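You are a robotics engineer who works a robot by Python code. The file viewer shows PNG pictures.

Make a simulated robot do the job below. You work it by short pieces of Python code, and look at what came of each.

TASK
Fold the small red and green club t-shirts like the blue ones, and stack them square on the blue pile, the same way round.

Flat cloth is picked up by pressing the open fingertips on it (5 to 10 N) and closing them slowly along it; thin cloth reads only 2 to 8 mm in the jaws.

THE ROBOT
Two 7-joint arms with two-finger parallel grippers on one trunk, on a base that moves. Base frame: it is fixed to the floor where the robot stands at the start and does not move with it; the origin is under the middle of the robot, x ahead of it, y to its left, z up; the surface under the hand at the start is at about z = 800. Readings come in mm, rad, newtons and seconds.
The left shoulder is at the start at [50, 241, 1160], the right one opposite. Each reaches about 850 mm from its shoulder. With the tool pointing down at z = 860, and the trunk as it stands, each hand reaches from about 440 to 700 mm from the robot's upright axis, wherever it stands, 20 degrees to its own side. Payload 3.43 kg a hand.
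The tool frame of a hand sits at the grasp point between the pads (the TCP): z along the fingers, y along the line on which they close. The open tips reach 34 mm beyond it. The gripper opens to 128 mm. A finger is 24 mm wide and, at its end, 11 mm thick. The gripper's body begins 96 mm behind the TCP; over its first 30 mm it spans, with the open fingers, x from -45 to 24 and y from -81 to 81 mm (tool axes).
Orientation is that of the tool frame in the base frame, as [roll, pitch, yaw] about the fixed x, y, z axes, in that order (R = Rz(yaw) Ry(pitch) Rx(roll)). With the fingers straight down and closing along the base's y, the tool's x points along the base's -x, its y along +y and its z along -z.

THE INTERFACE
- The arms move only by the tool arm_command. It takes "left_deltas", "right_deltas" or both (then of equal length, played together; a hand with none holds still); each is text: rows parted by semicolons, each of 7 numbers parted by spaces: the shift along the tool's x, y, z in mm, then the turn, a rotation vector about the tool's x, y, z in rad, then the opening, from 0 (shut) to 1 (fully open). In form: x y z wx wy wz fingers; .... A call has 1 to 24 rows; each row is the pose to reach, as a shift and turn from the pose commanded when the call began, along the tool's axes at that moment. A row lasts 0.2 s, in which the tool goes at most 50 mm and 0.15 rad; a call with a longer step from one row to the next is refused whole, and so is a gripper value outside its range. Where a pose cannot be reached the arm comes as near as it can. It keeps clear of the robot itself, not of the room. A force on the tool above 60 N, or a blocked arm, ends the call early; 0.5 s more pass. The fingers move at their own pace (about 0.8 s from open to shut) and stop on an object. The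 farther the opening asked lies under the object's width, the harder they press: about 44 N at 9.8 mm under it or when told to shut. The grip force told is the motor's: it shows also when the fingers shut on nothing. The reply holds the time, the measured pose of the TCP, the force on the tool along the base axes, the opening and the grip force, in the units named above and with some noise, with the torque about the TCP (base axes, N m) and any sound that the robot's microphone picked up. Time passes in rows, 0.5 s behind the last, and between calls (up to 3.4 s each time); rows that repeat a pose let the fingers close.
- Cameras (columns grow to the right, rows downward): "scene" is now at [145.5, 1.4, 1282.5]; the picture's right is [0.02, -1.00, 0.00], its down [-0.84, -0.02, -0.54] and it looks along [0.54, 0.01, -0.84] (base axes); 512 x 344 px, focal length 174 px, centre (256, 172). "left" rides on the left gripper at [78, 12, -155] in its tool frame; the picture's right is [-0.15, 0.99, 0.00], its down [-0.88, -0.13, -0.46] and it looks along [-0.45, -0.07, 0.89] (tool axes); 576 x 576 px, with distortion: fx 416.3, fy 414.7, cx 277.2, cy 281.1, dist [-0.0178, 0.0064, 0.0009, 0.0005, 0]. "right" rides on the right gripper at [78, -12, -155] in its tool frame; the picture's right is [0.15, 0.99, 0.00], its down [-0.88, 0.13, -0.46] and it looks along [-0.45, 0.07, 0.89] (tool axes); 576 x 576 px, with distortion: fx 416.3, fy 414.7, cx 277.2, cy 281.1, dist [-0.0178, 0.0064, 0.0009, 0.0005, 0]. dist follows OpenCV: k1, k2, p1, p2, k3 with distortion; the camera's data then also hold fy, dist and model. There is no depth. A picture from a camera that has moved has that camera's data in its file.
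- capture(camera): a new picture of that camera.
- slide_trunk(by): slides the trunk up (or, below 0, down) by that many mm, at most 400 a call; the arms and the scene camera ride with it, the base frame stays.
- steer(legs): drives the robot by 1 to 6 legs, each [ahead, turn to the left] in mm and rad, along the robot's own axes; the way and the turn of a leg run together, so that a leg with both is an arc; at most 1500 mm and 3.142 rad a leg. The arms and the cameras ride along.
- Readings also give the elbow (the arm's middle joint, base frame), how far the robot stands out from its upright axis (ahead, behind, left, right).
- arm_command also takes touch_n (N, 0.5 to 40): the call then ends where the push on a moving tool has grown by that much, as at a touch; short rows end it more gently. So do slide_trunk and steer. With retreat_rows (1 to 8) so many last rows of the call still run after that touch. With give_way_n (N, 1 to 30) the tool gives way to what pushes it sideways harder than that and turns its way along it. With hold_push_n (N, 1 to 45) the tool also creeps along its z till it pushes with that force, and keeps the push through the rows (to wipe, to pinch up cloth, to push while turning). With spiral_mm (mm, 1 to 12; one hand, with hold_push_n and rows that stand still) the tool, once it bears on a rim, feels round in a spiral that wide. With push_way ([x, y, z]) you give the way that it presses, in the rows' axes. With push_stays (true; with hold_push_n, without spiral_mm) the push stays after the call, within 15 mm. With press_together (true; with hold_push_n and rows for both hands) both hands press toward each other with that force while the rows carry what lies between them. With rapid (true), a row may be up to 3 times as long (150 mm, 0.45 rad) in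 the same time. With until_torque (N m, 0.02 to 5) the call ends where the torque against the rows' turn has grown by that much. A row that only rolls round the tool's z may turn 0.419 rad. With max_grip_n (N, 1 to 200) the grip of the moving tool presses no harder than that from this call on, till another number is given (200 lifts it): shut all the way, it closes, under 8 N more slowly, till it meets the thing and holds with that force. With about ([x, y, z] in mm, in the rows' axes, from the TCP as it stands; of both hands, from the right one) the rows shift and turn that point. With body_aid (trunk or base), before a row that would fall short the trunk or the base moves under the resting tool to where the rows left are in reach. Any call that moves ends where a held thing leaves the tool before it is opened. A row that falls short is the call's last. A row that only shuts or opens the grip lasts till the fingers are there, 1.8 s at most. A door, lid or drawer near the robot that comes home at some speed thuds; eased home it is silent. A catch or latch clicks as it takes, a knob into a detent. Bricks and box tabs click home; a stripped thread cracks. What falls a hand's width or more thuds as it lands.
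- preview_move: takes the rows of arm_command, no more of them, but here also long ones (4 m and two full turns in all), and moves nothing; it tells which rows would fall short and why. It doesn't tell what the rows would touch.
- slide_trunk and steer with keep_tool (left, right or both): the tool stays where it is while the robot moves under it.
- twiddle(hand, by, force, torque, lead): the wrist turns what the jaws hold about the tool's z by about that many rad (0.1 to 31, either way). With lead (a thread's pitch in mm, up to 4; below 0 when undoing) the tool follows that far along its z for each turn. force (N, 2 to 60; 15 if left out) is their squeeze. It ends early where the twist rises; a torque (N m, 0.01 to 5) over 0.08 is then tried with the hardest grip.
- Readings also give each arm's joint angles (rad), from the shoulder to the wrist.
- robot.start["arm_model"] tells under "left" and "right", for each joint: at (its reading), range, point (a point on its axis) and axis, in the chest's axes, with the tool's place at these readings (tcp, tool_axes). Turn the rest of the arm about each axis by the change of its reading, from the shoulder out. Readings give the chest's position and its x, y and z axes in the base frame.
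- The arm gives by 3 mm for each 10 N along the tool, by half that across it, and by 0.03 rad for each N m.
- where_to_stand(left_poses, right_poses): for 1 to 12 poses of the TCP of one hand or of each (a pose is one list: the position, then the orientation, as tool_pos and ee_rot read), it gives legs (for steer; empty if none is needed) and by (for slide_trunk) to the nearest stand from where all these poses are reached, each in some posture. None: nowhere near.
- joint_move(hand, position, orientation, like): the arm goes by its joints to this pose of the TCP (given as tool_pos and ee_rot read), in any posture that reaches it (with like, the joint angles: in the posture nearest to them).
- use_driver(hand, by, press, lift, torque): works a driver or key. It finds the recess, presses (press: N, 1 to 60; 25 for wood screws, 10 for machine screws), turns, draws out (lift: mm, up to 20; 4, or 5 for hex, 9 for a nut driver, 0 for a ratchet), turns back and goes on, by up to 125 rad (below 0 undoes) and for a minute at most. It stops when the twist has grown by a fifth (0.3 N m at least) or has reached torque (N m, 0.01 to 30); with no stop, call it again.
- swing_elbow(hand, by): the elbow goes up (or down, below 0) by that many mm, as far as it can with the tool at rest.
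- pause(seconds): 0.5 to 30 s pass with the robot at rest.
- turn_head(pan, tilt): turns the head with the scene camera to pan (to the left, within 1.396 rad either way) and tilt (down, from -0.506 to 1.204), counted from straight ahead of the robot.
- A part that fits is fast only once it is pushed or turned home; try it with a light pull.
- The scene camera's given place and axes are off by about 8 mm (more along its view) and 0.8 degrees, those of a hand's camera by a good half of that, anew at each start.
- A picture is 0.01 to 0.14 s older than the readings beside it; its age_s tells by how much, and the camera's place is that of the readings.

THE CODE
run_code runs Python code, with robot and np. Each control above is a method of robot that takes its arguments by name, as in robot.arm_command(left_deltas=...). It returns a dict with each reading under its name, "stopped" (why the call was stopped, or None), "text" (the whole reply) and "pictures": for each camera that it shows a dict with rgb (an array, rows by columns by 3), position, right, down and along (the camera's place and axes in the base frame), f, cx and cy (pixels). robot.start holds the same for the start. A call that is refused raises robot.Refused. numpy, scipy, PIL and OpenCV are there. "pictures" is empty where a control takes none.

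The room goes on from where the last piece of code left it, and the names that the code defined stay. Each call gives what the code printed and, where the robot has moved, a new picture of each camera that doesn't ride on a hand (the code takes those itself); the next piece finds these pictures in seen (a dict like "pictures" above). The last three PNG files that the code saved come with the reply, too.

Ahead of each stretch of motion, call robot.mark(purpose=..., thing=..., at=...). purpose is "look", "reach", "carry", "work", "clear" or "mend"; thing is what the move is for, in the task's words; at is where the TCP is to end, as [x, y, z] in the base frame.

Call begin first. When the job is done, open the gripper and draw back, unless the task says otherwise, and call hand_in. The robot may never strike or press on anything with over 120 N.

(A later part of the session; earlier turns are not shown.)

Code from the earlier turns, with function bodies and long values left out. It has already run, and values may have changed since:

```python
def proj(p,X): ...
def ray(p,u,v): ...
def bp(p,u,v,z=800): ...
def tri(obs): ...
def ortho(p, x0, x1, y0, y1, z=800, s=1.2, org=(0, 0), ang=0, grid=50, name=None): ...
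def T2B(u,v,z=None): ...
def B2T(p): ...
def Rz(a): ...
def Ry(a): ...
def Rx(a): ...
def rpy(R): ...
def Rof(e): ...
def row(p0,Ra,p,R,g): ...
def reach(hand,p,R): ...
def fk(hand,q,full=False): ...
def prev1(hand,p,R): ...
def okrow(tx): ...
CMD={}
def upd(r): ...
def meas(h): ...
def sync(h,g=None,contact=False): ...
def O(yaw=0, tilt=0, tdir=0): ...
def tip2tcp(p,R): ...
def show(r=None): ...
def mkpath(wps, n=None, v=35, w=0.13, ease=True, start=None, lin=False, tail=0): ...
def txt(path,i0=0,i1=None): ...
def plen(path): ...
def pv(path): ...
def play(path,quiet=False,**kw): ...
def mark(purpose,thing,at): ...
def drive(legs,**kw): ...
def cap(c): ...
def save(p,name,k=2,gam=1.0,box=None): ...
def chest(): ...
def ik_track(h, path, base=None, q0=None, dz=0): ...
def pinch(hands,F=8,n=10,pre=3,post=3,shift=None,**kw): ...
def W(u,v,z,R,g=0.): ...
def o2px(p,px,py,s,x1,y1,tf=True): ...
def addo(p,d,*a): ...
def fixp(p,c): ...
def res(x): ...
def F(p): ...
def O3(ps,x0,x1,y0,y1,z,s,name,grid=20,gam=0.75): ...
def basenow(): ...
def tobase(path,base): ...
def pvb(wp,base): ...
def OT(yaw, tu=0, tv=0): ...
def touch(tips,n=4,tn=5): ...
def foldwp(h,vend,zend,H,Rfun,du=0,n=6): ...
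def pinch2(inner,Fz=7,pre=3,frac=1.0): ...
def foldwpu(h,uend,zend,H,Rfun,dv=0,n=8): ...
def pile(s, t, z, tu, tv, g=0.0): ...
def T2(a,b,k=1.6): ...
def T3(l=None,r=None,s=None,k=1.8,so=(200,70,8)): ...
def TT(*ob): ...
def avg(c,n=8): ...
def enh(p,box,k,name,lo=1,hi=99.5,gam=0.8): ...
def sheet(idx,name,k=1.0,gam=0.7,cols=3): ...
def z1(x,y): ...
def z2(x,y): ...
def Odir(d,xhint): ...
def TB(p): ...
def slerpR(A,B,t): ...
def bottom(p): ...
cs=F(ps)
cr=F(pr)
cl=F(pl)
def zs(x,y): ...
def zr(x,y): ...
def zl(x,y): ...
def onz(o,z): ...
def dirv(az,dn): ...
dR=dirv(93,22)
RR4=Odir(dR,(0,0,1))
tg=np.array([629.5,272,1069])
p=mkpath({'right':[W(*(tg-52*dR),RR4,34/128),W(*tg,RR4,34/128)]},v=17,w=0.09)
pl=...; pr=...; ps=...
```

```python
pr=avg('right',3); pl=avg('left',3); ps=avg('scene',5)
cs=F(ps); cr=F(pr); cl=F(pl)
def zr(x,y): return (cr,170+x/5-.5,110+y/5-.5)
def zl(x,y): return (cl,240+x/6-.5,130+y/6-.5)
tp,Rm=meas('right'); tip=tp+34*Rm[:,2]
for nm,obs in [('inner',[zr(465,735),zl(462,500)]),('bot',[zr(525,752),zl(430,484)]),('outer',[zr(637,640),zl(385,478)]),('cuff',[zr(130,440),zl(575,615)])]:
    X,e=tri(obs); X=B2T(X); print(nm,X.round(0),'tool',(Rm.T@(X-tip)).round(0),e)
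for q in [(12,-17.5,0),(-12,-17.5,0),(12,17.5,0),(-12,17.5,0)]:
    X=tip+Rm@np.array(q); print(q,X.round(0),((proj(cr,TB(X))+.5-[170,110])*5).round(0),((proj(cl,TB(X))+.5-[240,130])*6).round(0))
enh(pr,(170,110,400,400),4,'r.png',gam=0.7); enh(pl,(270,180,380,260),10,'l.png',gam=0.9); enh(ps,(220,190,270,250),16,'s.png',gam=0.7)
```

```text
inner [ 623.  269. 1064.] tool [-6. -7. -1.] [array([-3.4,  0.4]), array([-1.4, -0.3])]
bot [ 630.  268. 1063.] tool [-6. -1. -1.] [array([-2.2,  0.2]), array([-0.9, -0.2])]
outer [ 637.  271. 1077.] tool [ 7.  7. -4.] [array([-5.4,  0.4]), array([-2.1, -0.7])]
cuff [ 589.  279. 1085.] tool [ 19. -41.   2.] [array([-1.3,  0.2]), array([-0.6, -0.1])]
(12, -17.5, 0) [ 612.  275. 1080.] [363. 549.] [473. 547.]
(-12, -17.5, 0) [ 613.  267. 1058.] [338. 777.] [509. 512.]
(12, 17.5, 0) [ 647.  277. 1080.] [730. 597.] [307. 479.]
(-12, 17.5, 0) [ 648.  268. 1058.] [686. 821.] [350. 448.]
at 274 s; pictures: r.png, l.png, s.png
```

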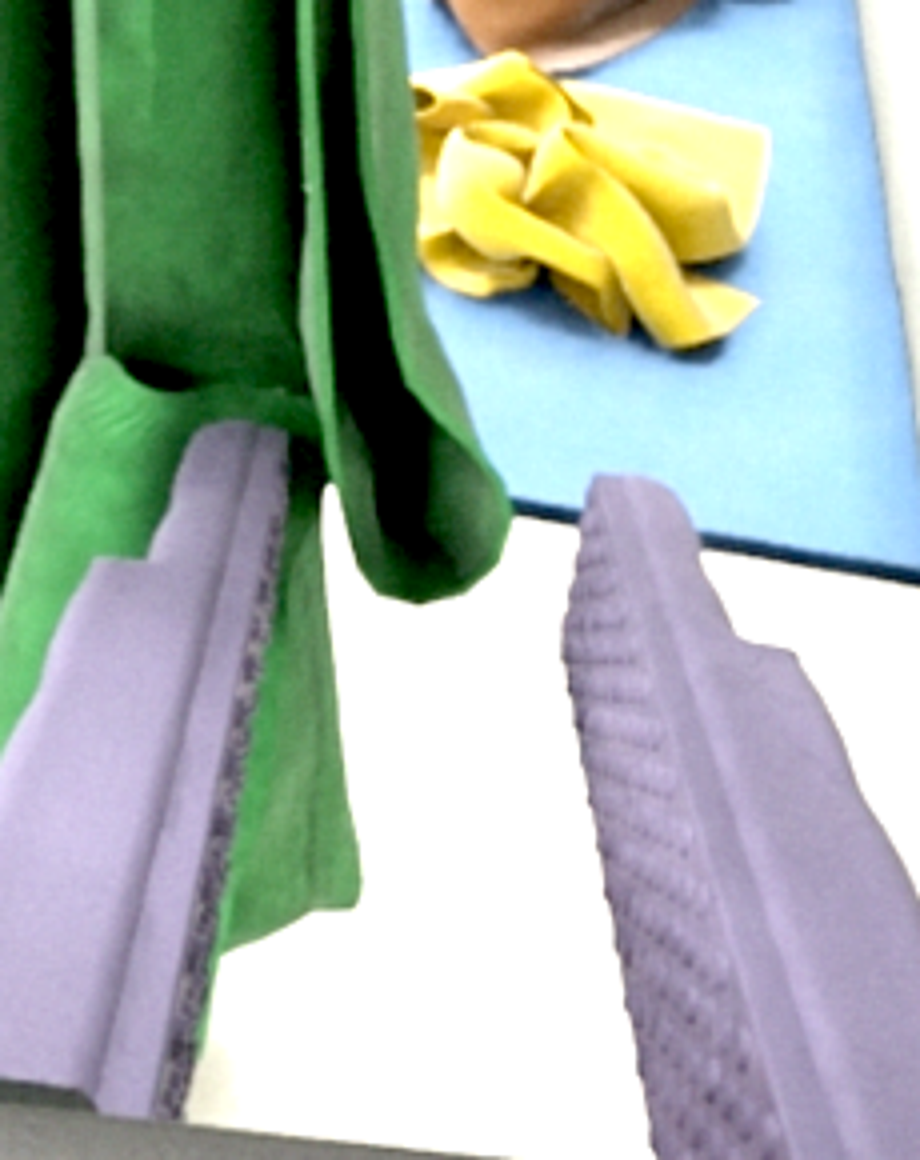

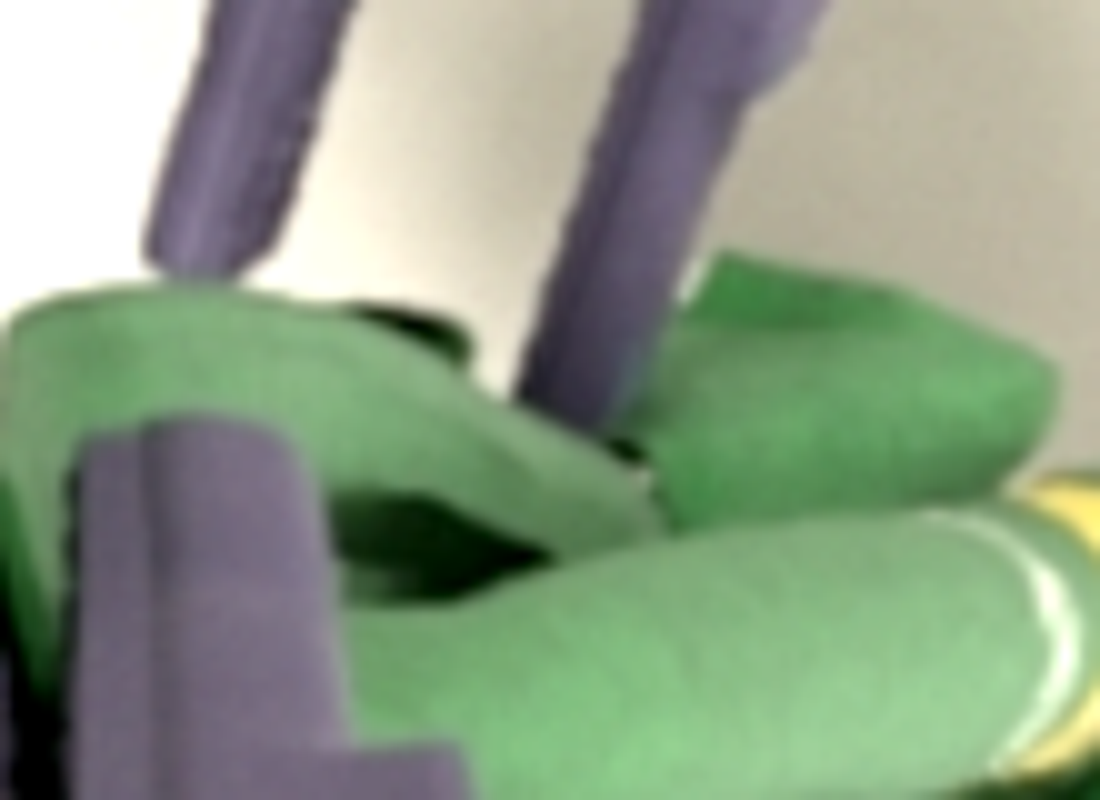

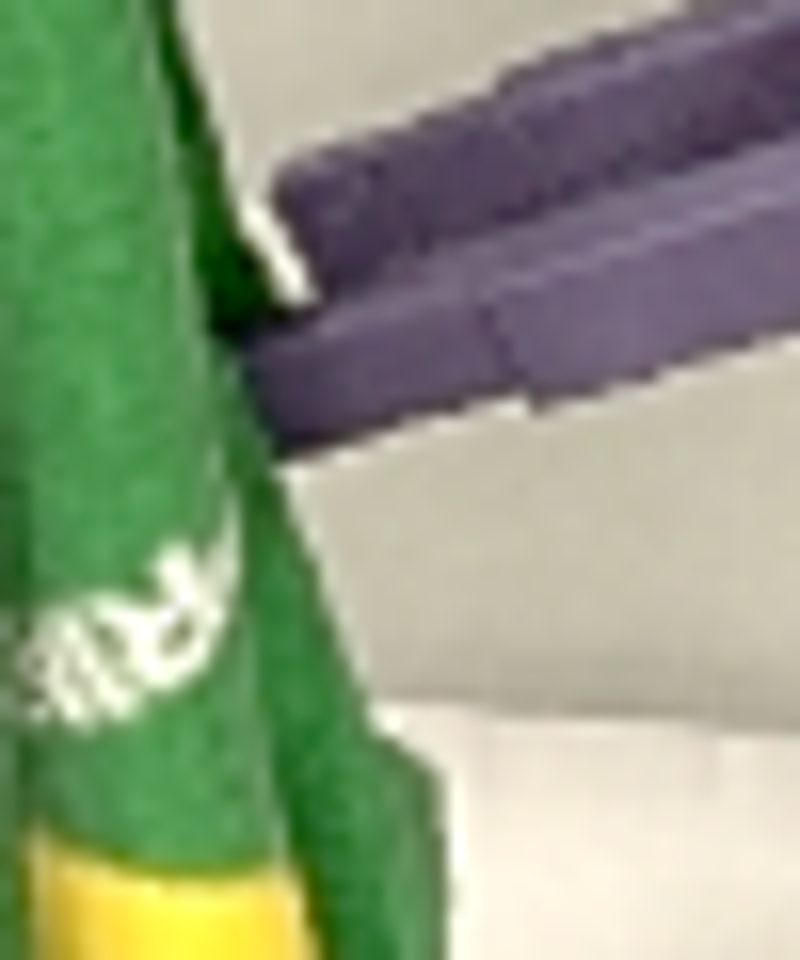

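```python
g=34/128
p=mkpath({'right':[W(631,250,1083,RR4,g),W(631,246,1112,RR4,g)]},n=6,ease=False)
st={'right':p['right'][-1]}
p2=mkpath({'right':[W(630,281,1107,RR4,g),W(630,281,1076,RR4,g)]},n=8,ease=False,start=st)
p['right']+=p2['right']
mark('reach','green t-shirt second hem corner',p['right'][-1][0])
play(p)
ps=cap('scene'); pr=cap('right'); pl=cap('left')
enh(pr,(170,110,400,400),4,'r.png',gam=0.7); enh(pl,(260,150,400,270),8,'l.png',gam=0.9); enh(ps,(210,180,290,260),12,'s.png',gam=0.7)
```

```text
left tcp [ 564.2  300.9 1379.7] tip [ 577.3  292.7 1349.4] F [-2.2, 3.7, 0.6] gap 2.8 grip 20.5 q [ 2.6   0.24 -1.95  0.89  2.42 -1.65  2.71] elb [ 260.  485. 1420.]
right tcp [ 632.6  249.2 1088.8] tip [ 630.9  280.8 1076.2] F [-2.3, 0.9, 0.5] gap 35.0 grip 0.0 q [ 1.5   0.58 -1.42  1.38 -0.7   0.85 -1.05] elb [ 445. -192. 1148.]
t 277.0 base(T) [ 84.6 164.4] 7.0 chest z 1162.6
>> right joints allow a turn about the tool's z of: [4.887, -2.094]
at 278 s; pictures: scene, r.png, l.png, s.png
```

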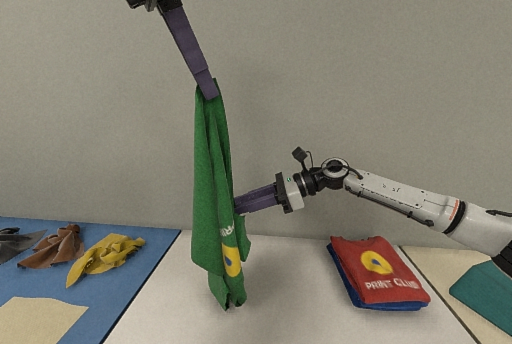

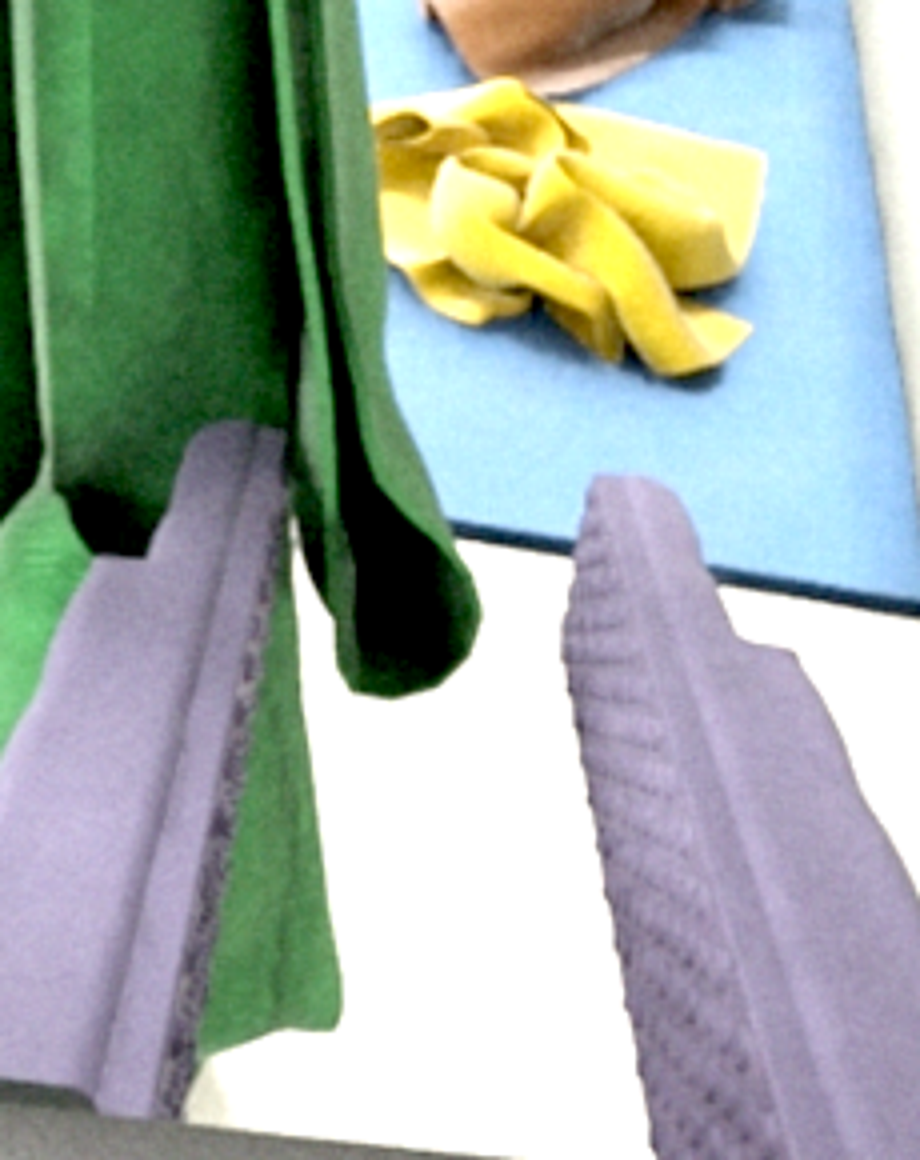

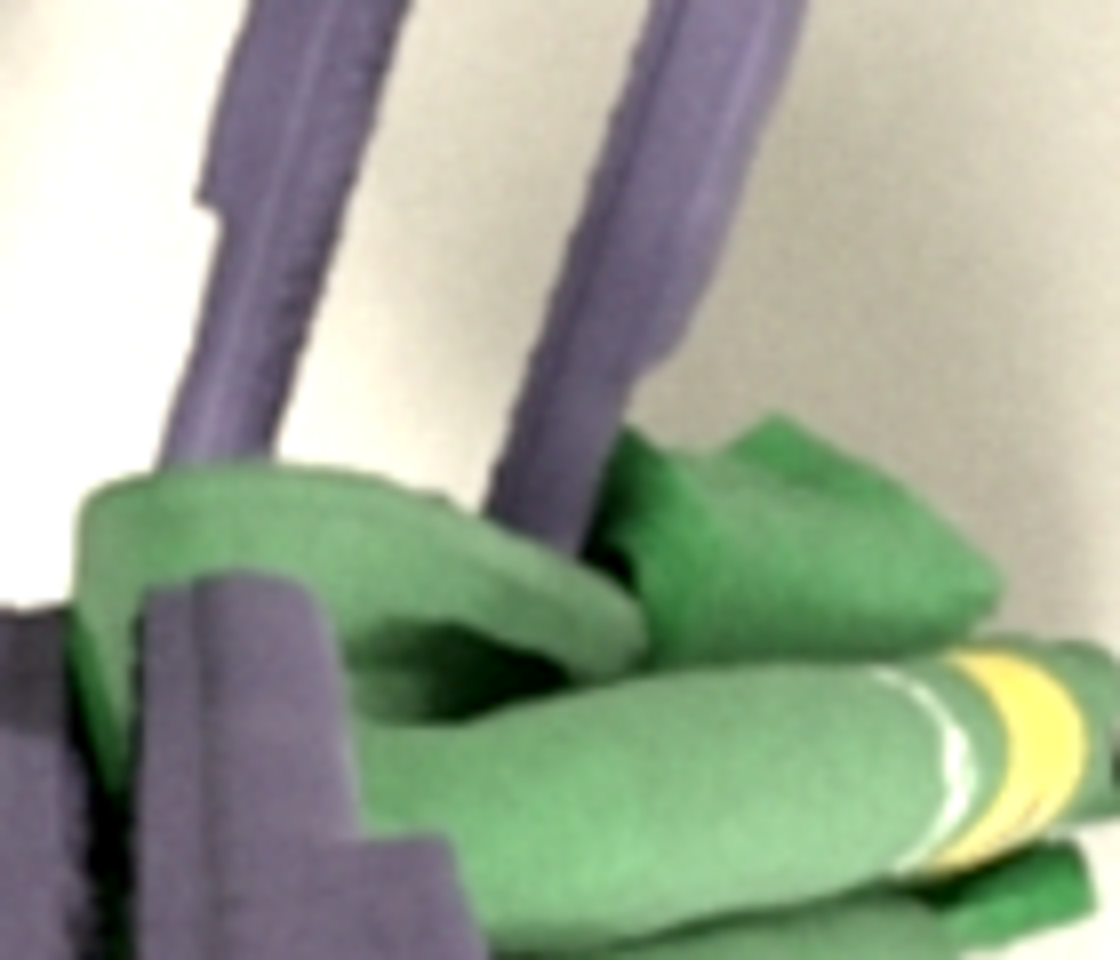

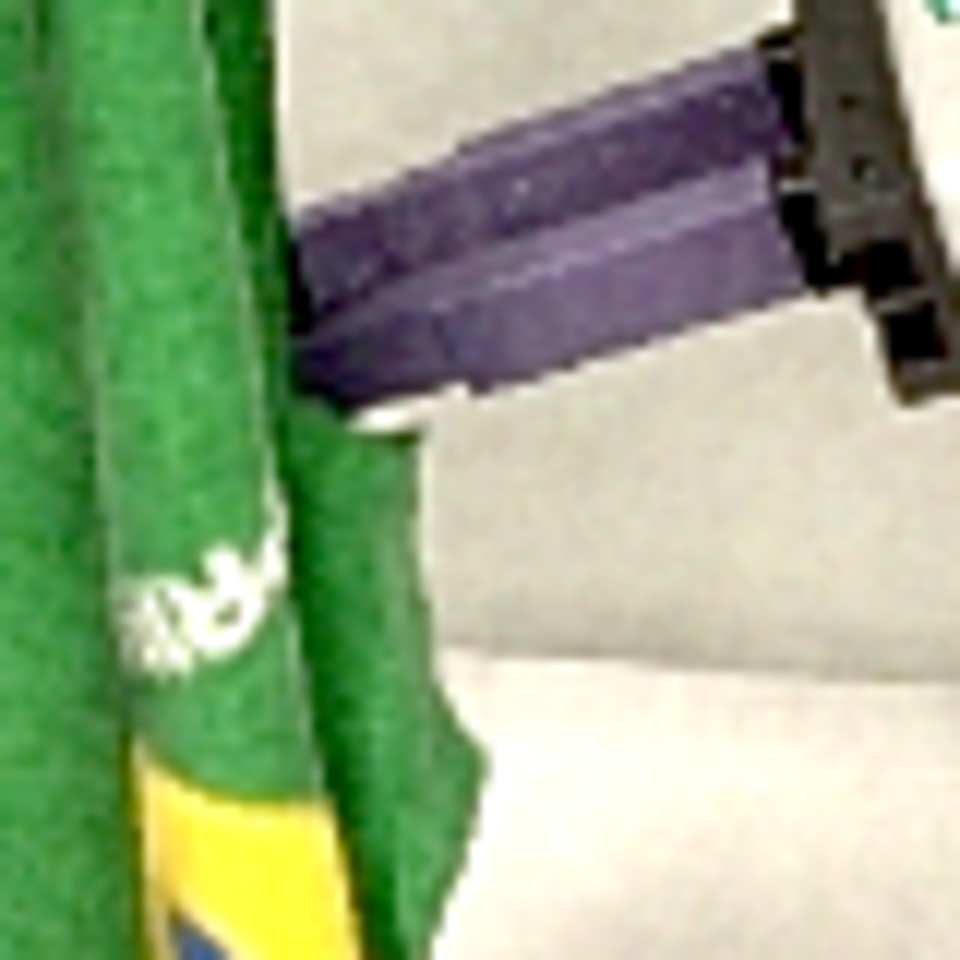

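```python
pr=avg('right',3); pl=avg('left',3); ps=avg('scene',5)
cs=F(ps); cr=F(pr); cl=F(pl)
def zr(x,y): return (cr,170+x/4-.5,110+y/4-.5)
def zl(x,y): return (cl,260+x/8-.5,150+y/8-.5)
tp,Rm=meas('right'); tip=tp+34*Rm[:,2]
for nm,obs in [('inner',[zr(352,690),zl(452,505)]),('bot',[zr(390,697),zl(425,495)])]:
    X,e=tri(obs); X=B2T(X); print(nm,X.round(0),'tool',(Rm.T@(X-tip)).round(0),e)
G=CMD['left'][0]+34*CMD['left'][1][:,2]
for nm,px,d0 in [('bot',(390,697),np.linalg.norm(np.array([633,248,1066])-G)),('outer',(480,605),np.linalg.norm(np.array([639,252,1075])-G)),('kink',(368,470),np.linalg.norm(np.array([624,259,1092])-G))]:
    o=B2T(np.array(cr['position'])); d=B2T(ray(*zr(*px)))
    for t in (180,190,200,210):
        X=o+t*d; print(nm,X.round(0),'tool',(Rm.T@(X-tip)).round(0),round(np.linalg.norm(X-G)),round(d0),((proj(cl,TB(X))+.5-[260,150])*8).round(0),((proj(cs,TB(X))+.5-[210,180])*12).round(0))
enh(pr,(200,160,330,320),7,'r.png',gam=0.6); enh(pl,(290,195,350,235),18,'l.png',gam=0.9)
```

```text
inner [ 623.  269. 1063.] tool [-17.  -8.  -6.] [array([-2.6,  0.4]), array([-1.1, -0.2])]
bot [ 628.  269. 1062.] tool [-17.  -3.  -5.] [array([-2.9,  0.4]), array([-1.2, -0.3])]
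bot [ 629.  254. 1081.] tool [ -6.  -3. -27.] 277 293 [433. 377.] [403. 311.]
bot [ 629.  260. 1073.] tool [-10.  -3. -18.] 284 293 [422. 424.] [376. 338.]
bot [ 629.  267. 1066.] tool [-15.  -2.  -9.] 290 293 [411. 470.] [349. 364.]
bot [ 629.  273. 1058.] tool [-20.  -2.  -0.] 297 293 [400. 515.] [323. 390.]
outer [ 637.  262. 1089.] tool [  5.   5. -23.] 270 285 [347. 400.] [372. 260.]
outer [ 638.  269. 1082.] tool [  0.   6. -14.] 276 285 [332. 449.] [343. 284.]
outer [ 638.  276. 1074.] tool [-4.  7. -4.] 283 285 [318. 497.] [315. 307.]
outer [ 639.  283. 1067.] tool [-8.  8.  5.] 290 285 [305. 543.] [288. 331.]
kink [ 623.  270. 1097.] tool [ 16.  -9. -17.] 258 264 [398. 494.] [319. 259.]
kink [ 623.  278. 1091.] tool [13. -8. -8.] 264 264 [385. 548.] [286. 284.]
kink [ 622.  285. 1084.] tool [ 9. -8.  2.] 270 264 [372. 600.] [255. 309.]
kink [ 622.  293. 1077.] tool [ 6. -8. 11.] 276 264 [360. 650.] [224. 333.]
at 278 s; pictures: r.png, l.png
```

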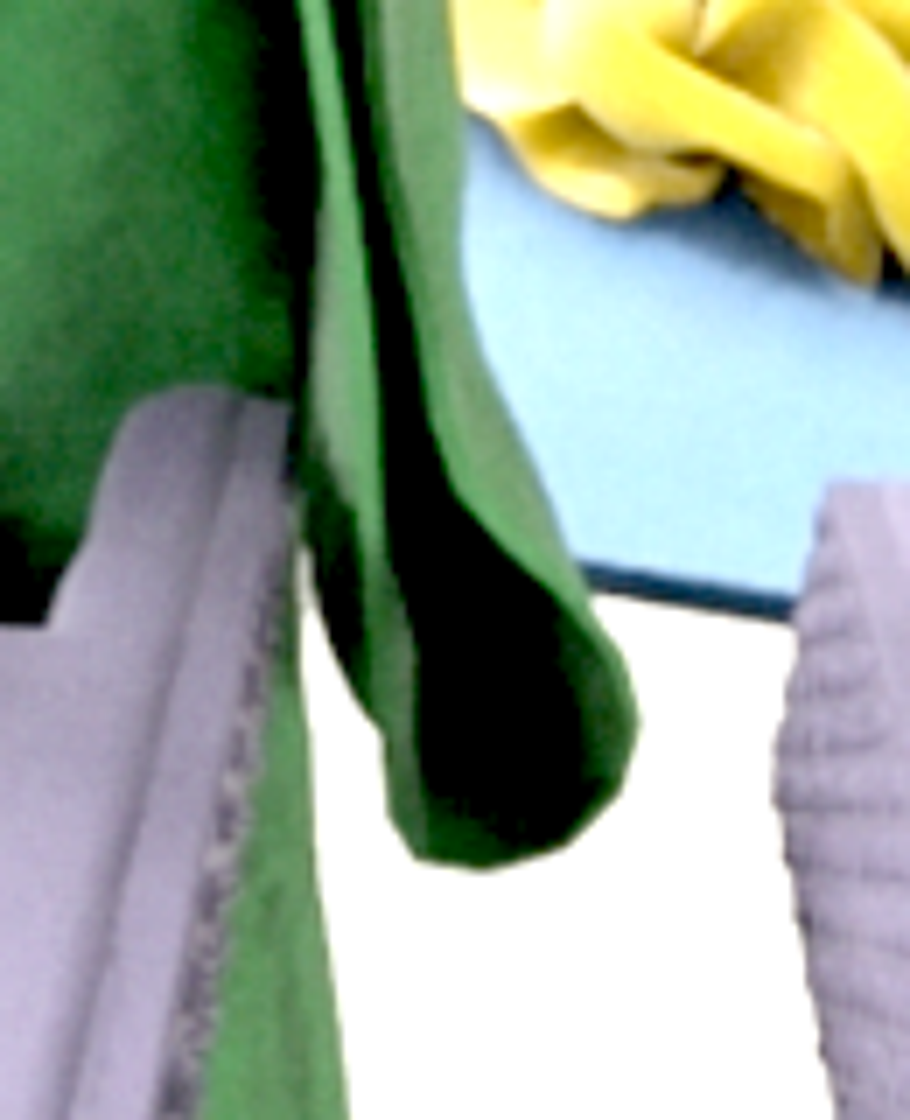

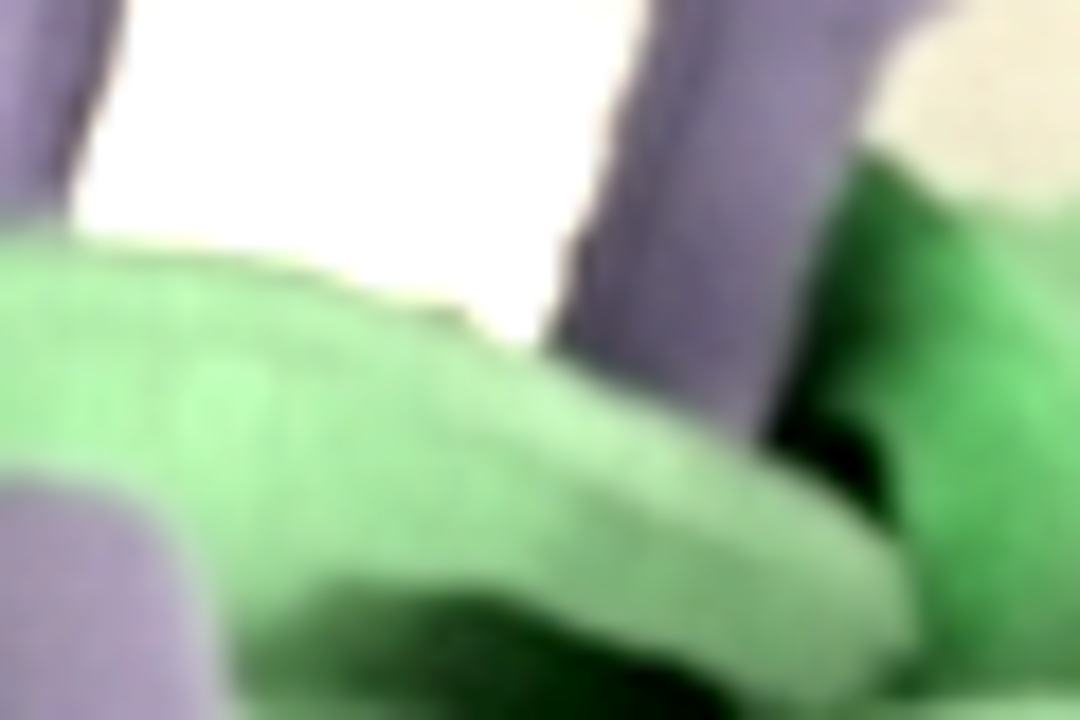

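```python
p=mkpath({'right':[W(624,281,1075,RR4,48/128),W(623,289,1070,RR4,48/128)]},n=5,ease=False)
play(p)
ps=cap('scene'); pr=cap('right'); pl=cap('left')
enh(pr,(170,110,400,400),4,'r.png',gam=0.7); enh(pl,(260,150,400,270),8,'l.png',gam=0.9); enh(ps,(210,180,290,260),12,'s.png',gam=0.7)
```

```text
left tcp [ 564.   300.9 1379.7] tip [ 577.1  292.7 1349.4] F [-2.4, 3.5, 1.0] gap 2.8 grip 20.1 q [ 2.6   0.25 -1.95  0.9   2.42 -1.65  2.71] elb [ 260.  485. 1421.]
right tcp [ 625.2  258.  1082.5] tip [ 623.4  289.5 1069.9] F [-1.4, 0.3, -1.4] gap 48.0 grip 0.0 q [ 1.51  0.58 -1.45  1.41 -0.69  0.81 -1.05] elb [ 446. -191. 1149.]
t 279.5 base(T) [ 84.5 164.5] 7.0 chest z 1163.5
>> right joints allow a turn about the tool's z of: [4.887, -2.094]
at 280 s; pictures: scene, r.png, l.png, s.png
```

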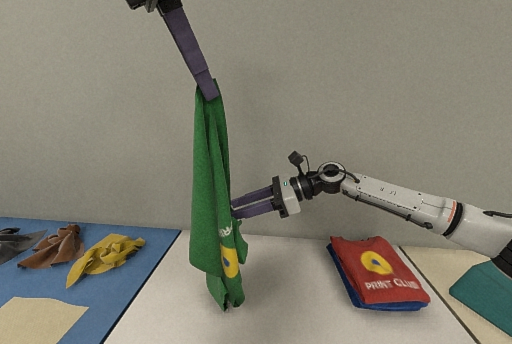

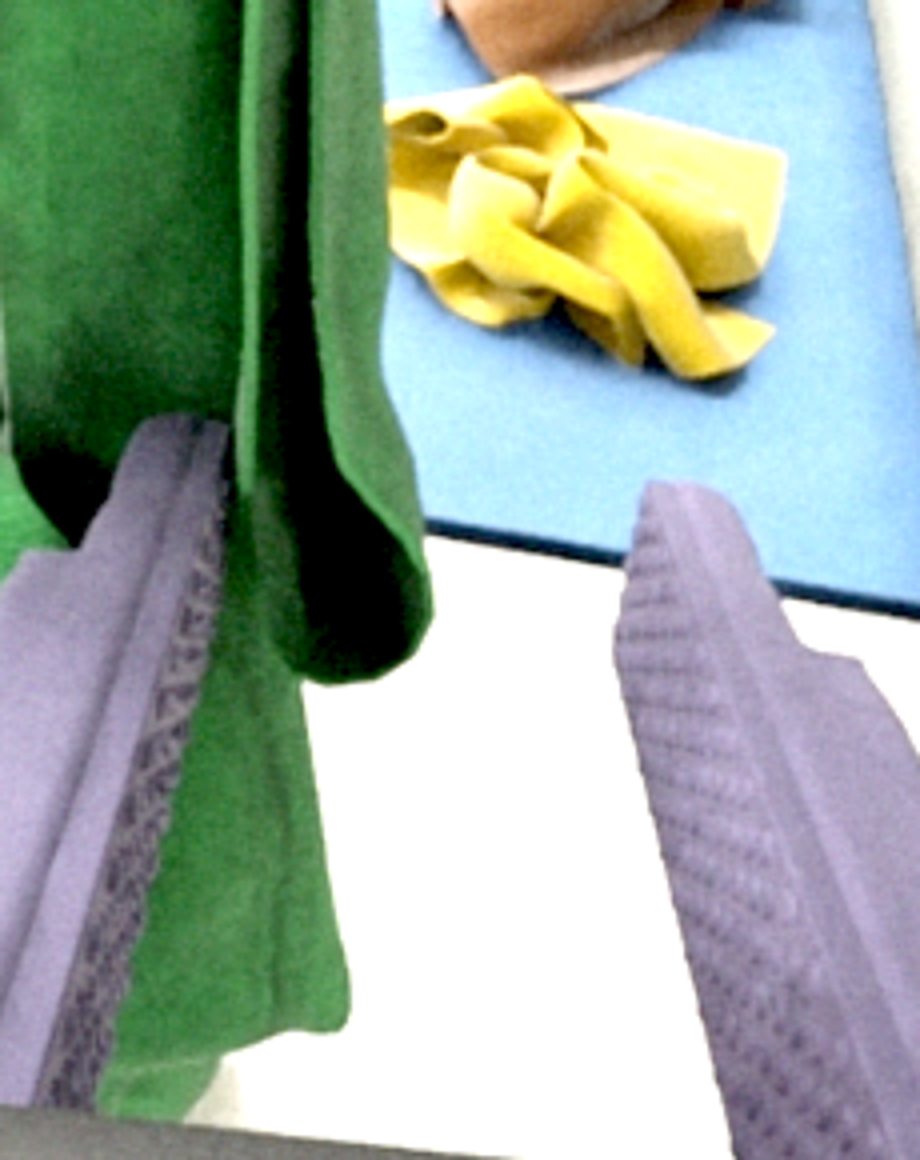

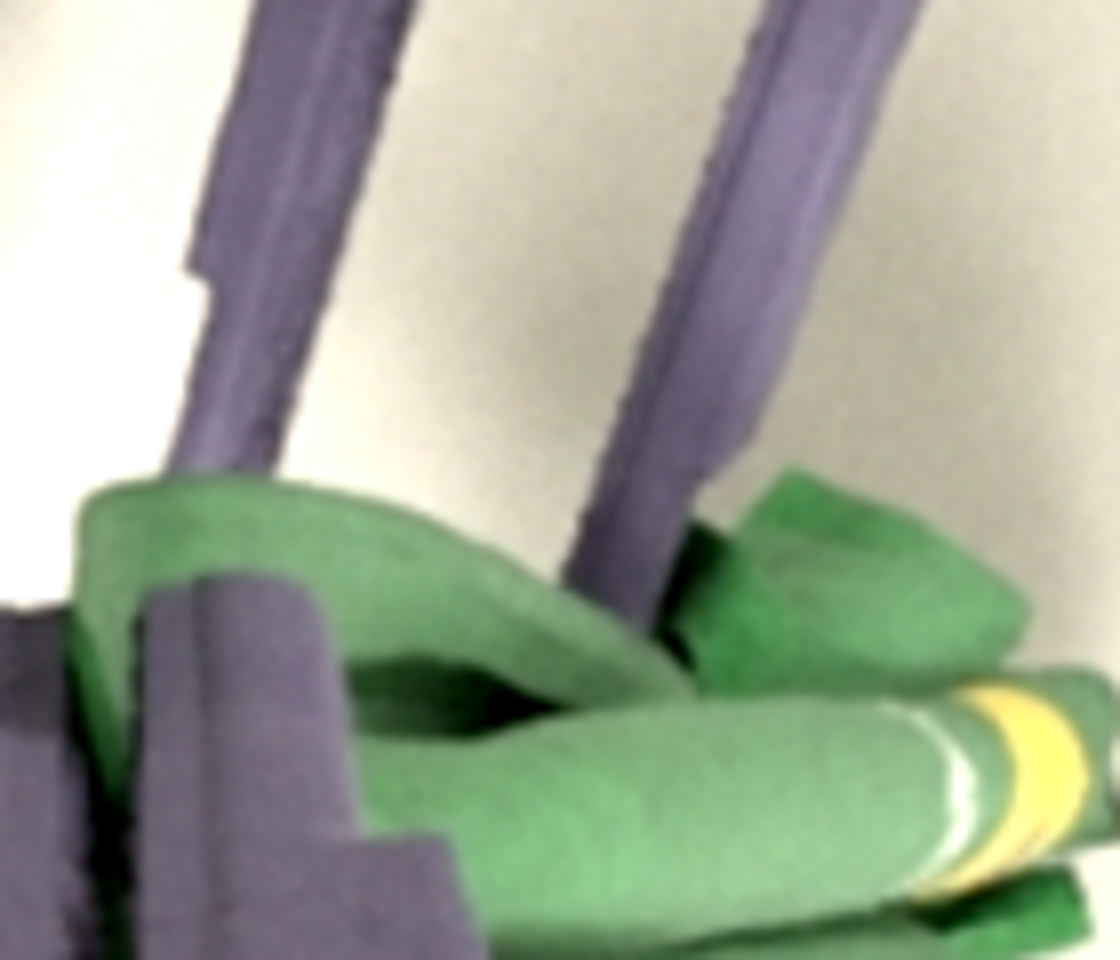

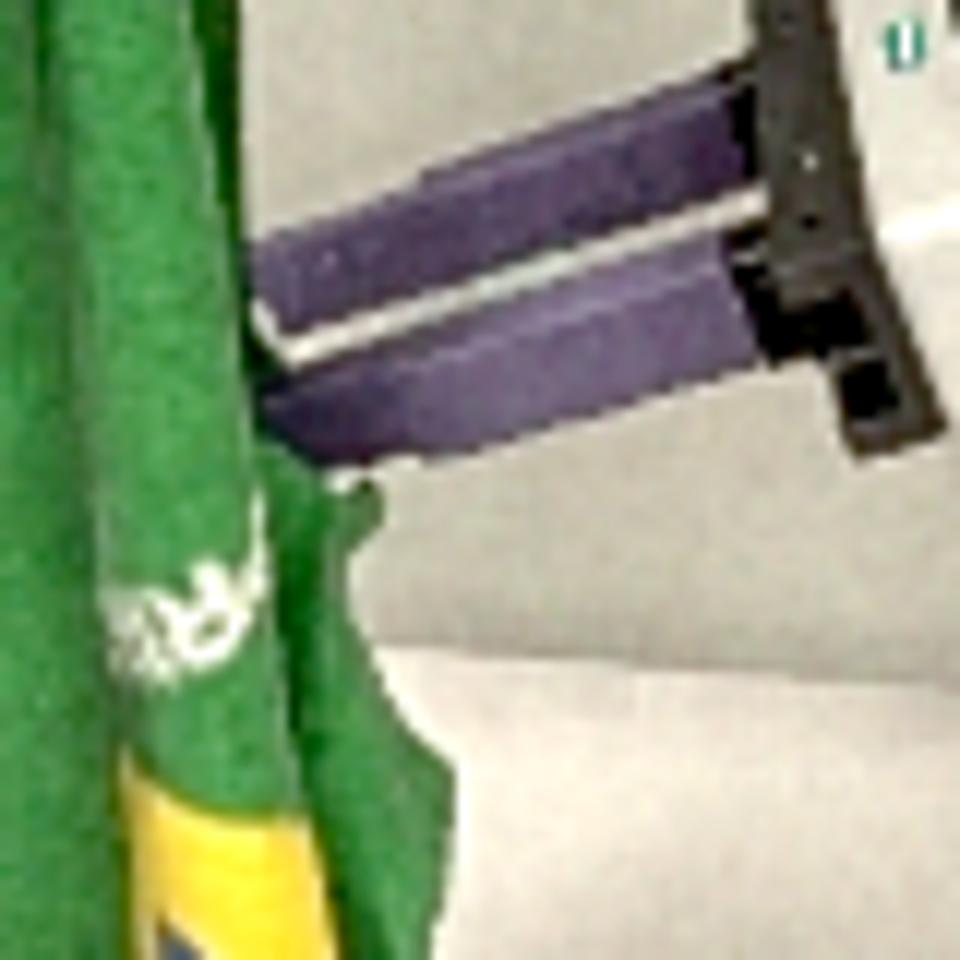

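```python
pr=avg('right',3); ps=avg('scene',5)
cs=F(ps); cr=F(pr)
tp,Rm=meas('right'); tip=tp+34*Rm[:,2]
G=CMD['left'][0]+34*CMD['left'][1][:,2]
for nm,px,d0 in [('bot',(340,684),293),('outer',(431,600),285),('kink',(338,470),264)]:
    o=B2T(np.array(cr['position'])); d=B2T(ray(*zr(*px)))
    for t in (185,195,205,215):
        X=o+t*d; print(nm,X.round(0),'tool',(Rm.T@(X-tip)).round(0),round(np.linalg.norm(X-G)),round(d0),((proj(cs,TB(X))+.5-[220,195])*24).round(0))
enh(pr,(190,160,320,320),7,'r.png',gam=0.6); enh(ps,(220,195,255,230),24,'s.png',gam=0.7)
```

```text
bot [ 616.  266. 1071.] tool [ -8.  -9. -22.] 283 293 [440. 410.]
bot [ 616.  272. 1063.] tool [-13.  -9. -13.] 290 293 [385. 465.]
bot [ 616.  279. 1055.] tool [-17.  -8.  -4.] 297 293 [331. 519.]
bot [ 615.  285. 1048.] tool [-22.  -8.   5.] 305 293 [277. 572.]
outer [ 624.  274. 1078.] tool [  2.   0. -18.] 277 285 [380. 306.]
outer [ 625.  281. 1071.] tool [-2.  1. -9.] 284 285 [323. 355.]
outer [ 625.  288. 1064.] tool [-7.  1.  0.] 290 285 [267. 404.]
outer [ 625.  295. 1056.] tool [-11.   2.  10.] 297 285 [212. 451.]
kink [ 612.  282. 1087.] tool [ 14. -12. -12.] 266 264 [273. 298.]
kink [ 612.  290. 1080.] tool [ 10. -12.  -3.] 272 264 [209. 349.]
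kink [ 611.  297. 1074.] tool [  7. -12.   6.] 278 264 [146. 399.]
kink [ 611.  305. 1067.] tool [  3. -12.  16.] 285 264 [ 84. 448.]
at 280 s; pictures: r.png, s.png
```

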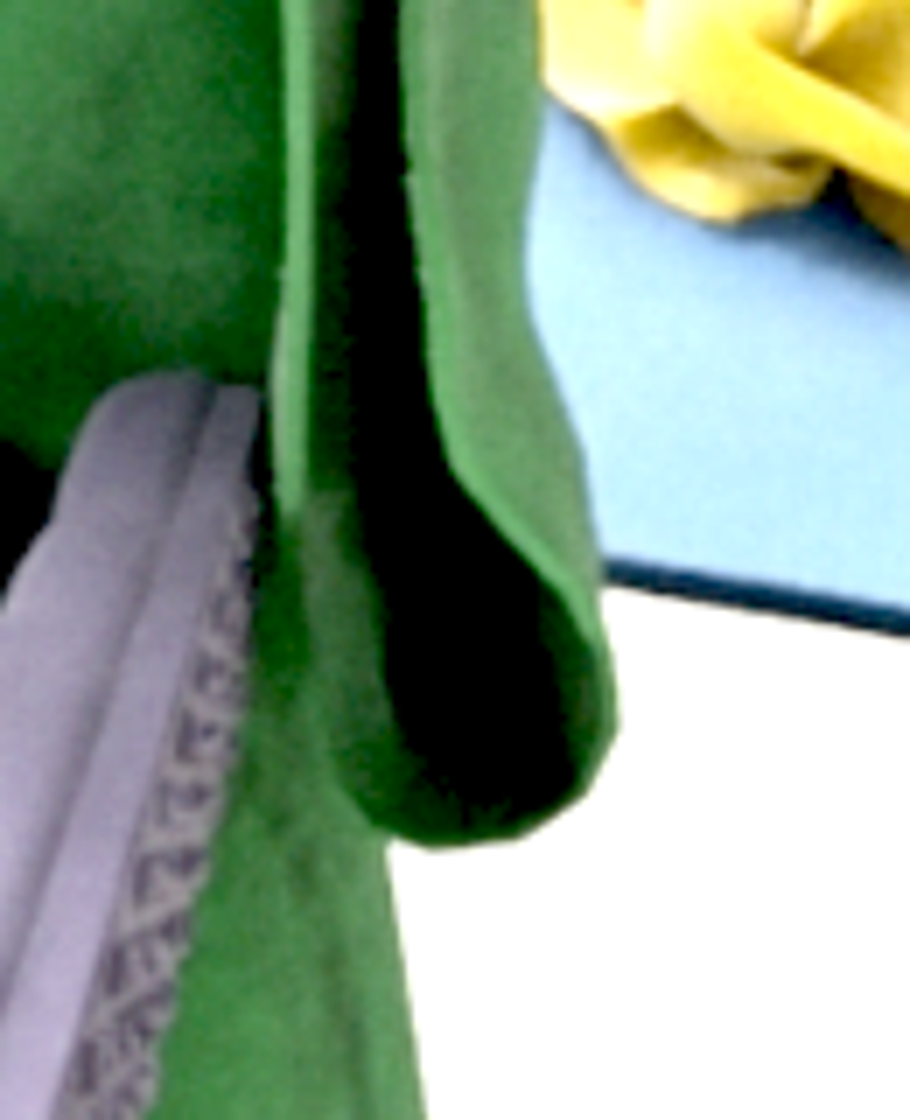

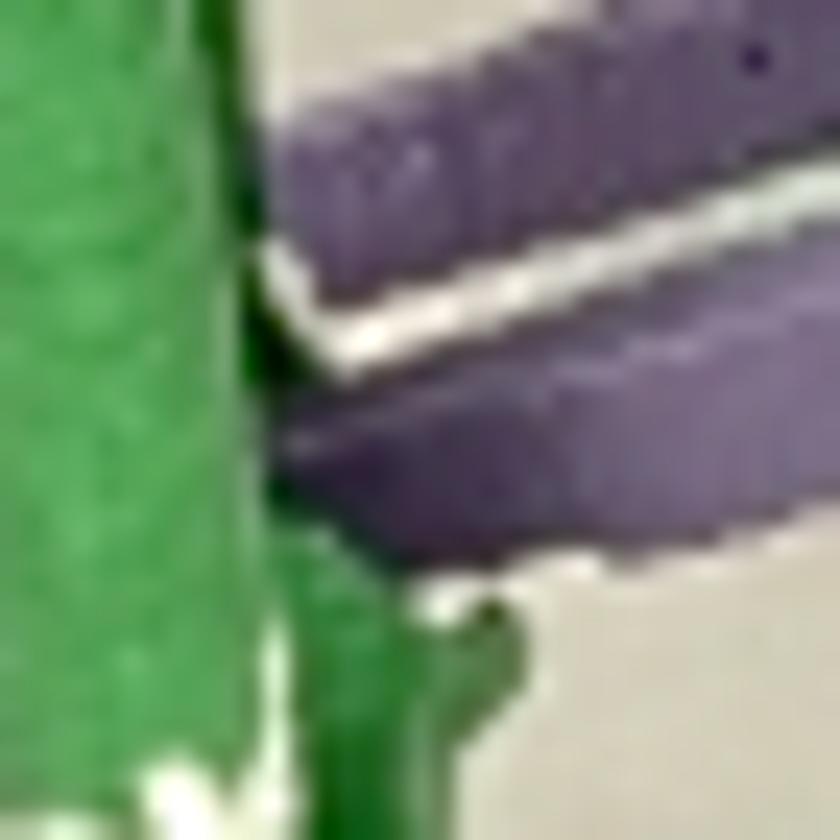

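```python
rows=[W(620,290.5,1069,RR4,36/128),W(616,292,1068,RR4,24/128),W(613,293,1067.5,RR4,14/128),W(612,293,1067.5,RR4,0),W(612,293,1067.5,RR4,0),W(612,293,1067.5,RR4,0),W(612,293,1067.5,RR4,0)]
p={'right':[tuple(a) for a in rows]}
p2=mkpath({'right':[W(615,215,1088,RR4,0)]},n=5,start={'right':p['right'][-1]})
p['right']+=p2['right']
play(p)
ps=cap('scene'); pr=cap('right'); pl=cap('left')
save(pr,'r.png',2,0.6); enh(pl,(230,90,450,310),4.5,'l.png',gam=0.9); enh(ps,(180,150,320,320),6,'s.png',gam=0.7)
```

```text
left tcp [ 564.2  300.9 1379.6] tip [ 577.3  292.7 1349.3] F [-2.3, 3.3, 1.1] gap 2.8 grip 21.1 q [ 2.6   0.25 -1.95  0.9   2.42 -1.64  2.71] elb [ 260.  485. 1421.]
right tcp [ 616.9  184.  1100.6] tip [ 615.2  215.5 1088. ] F [-0.7, 1.4, -1.1] gap 2.4 grip 44.0 q [ 1.5   0.78 -1.39  1.51 -0.66  0.92 -1.07] elb [ 417. -245. 1151.]
t 282.8 base(T) [ 84.5 164.5] 7.0 chest z 1163.5
>> right joints allow a turn about the tool's z of: [4.887, -2.094]
at 283 s; pictures: scene, r.png, l.png, s.png
```

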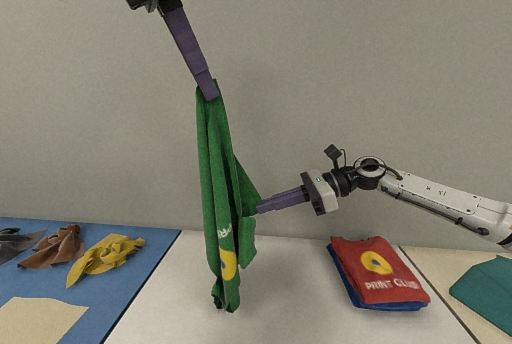

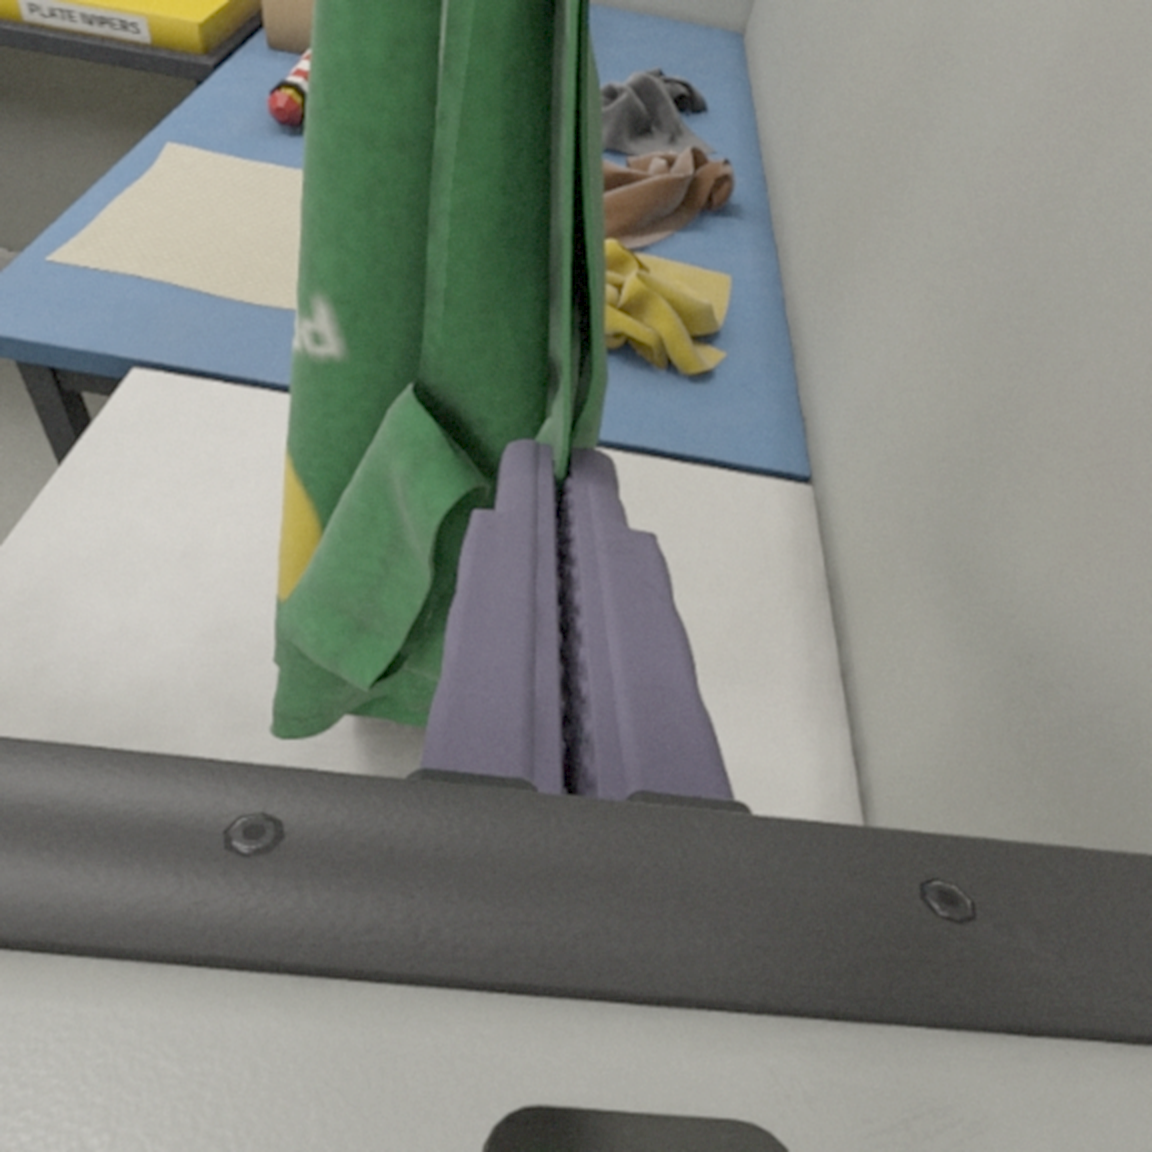

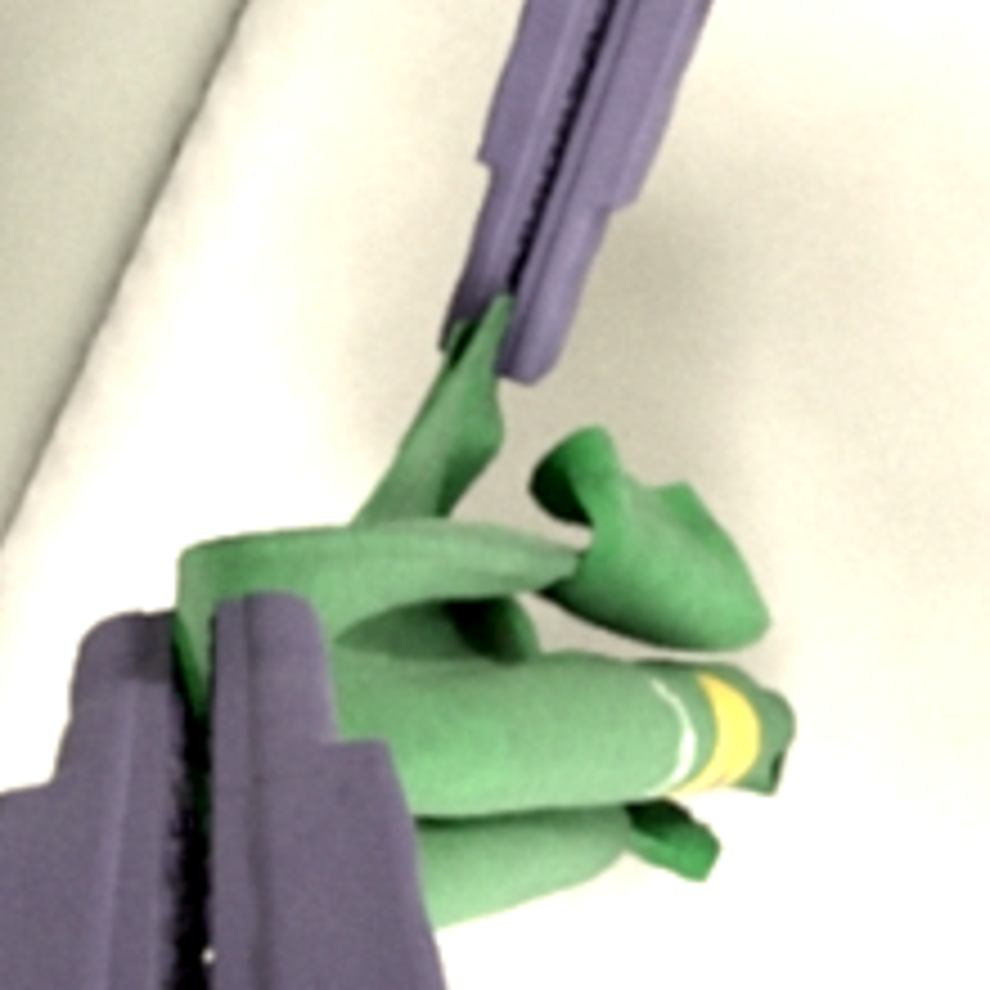

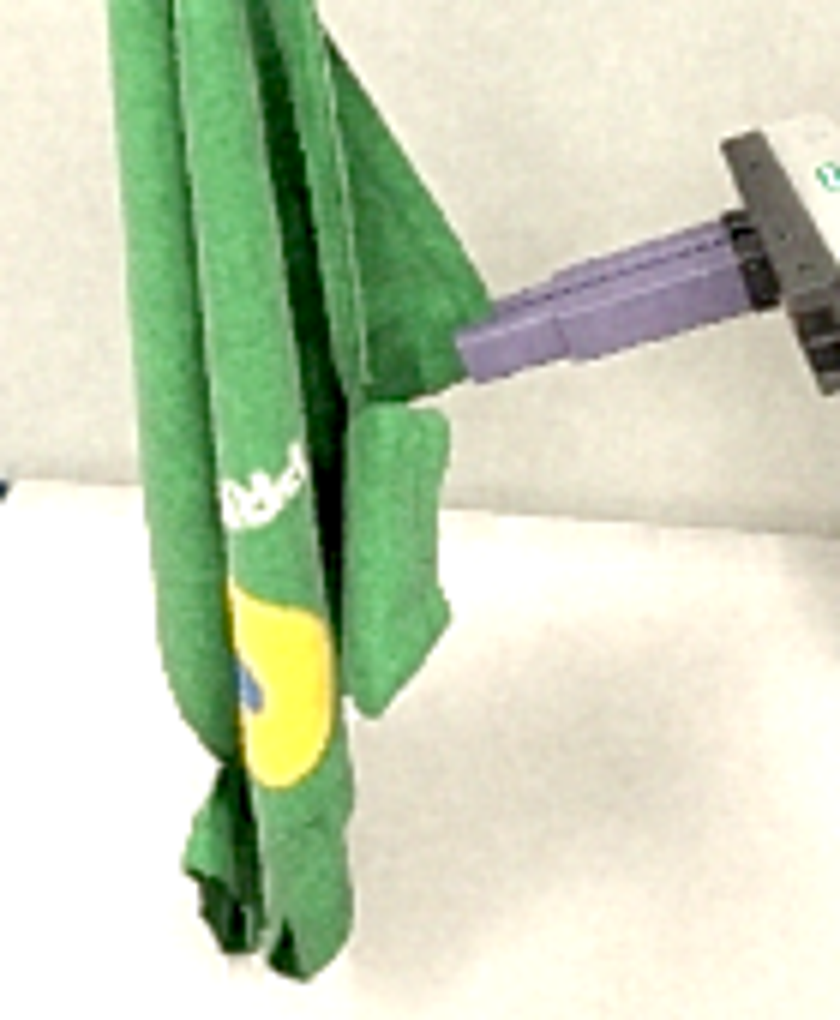

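```python
RLs=OT(-90,28,-25); RRs=OT(-90,28,25)
wp={'left':[W(575,305,1345,O(55,22,-38)),W(572,335,1340,O(-15,24,-42)),W(570,368,1335,RLs)],
    'right':[W(608,165,1125,slerpR(RR4,RRs,.25)),W(592,100,1215,slerpR(RR4,RRs,.6)),W(570,75,1335,RRs)]}
p=mkpath(wp,v=25,w=0.14)
print([round(float(np.linalg.norm(a[0]+34*a[1][:,2]-b[0]-34*b[1][:,2]))) for a,b in zip(p['left'],p['right'])])
if pv(p):
    mark('work','green t-shirt: spread the hem',p['right'][-1][0])
    play(p)
    ps=cap('scene'); pr=cap('right'); pl=cap('left')
    save(ps,'s.png',2.5,0.75); save(pr,'r.png',1.5,0.6); save(pl,'l.png',1.5,0.6)
```

```text
[276, 275, 274, 273, 271, 269, 267, 265, 263, 262, 261, 261, 261, 262, 263, 264, 266, 267, 268, 269, 271, 274, 277, 280, 284, 288, 292, 293]
28 rows: left hand would fall short: row 21, 22, 23, 24 (row 21: joint 5, 7 at its end (1 is at the shoulder); short by 1.0 mm and 2.513 rad; another posture of the arm reaches the last pose; with body_aid the robot looks for a place from which the rows are in reach)
at 283 s; pictures: scene
```

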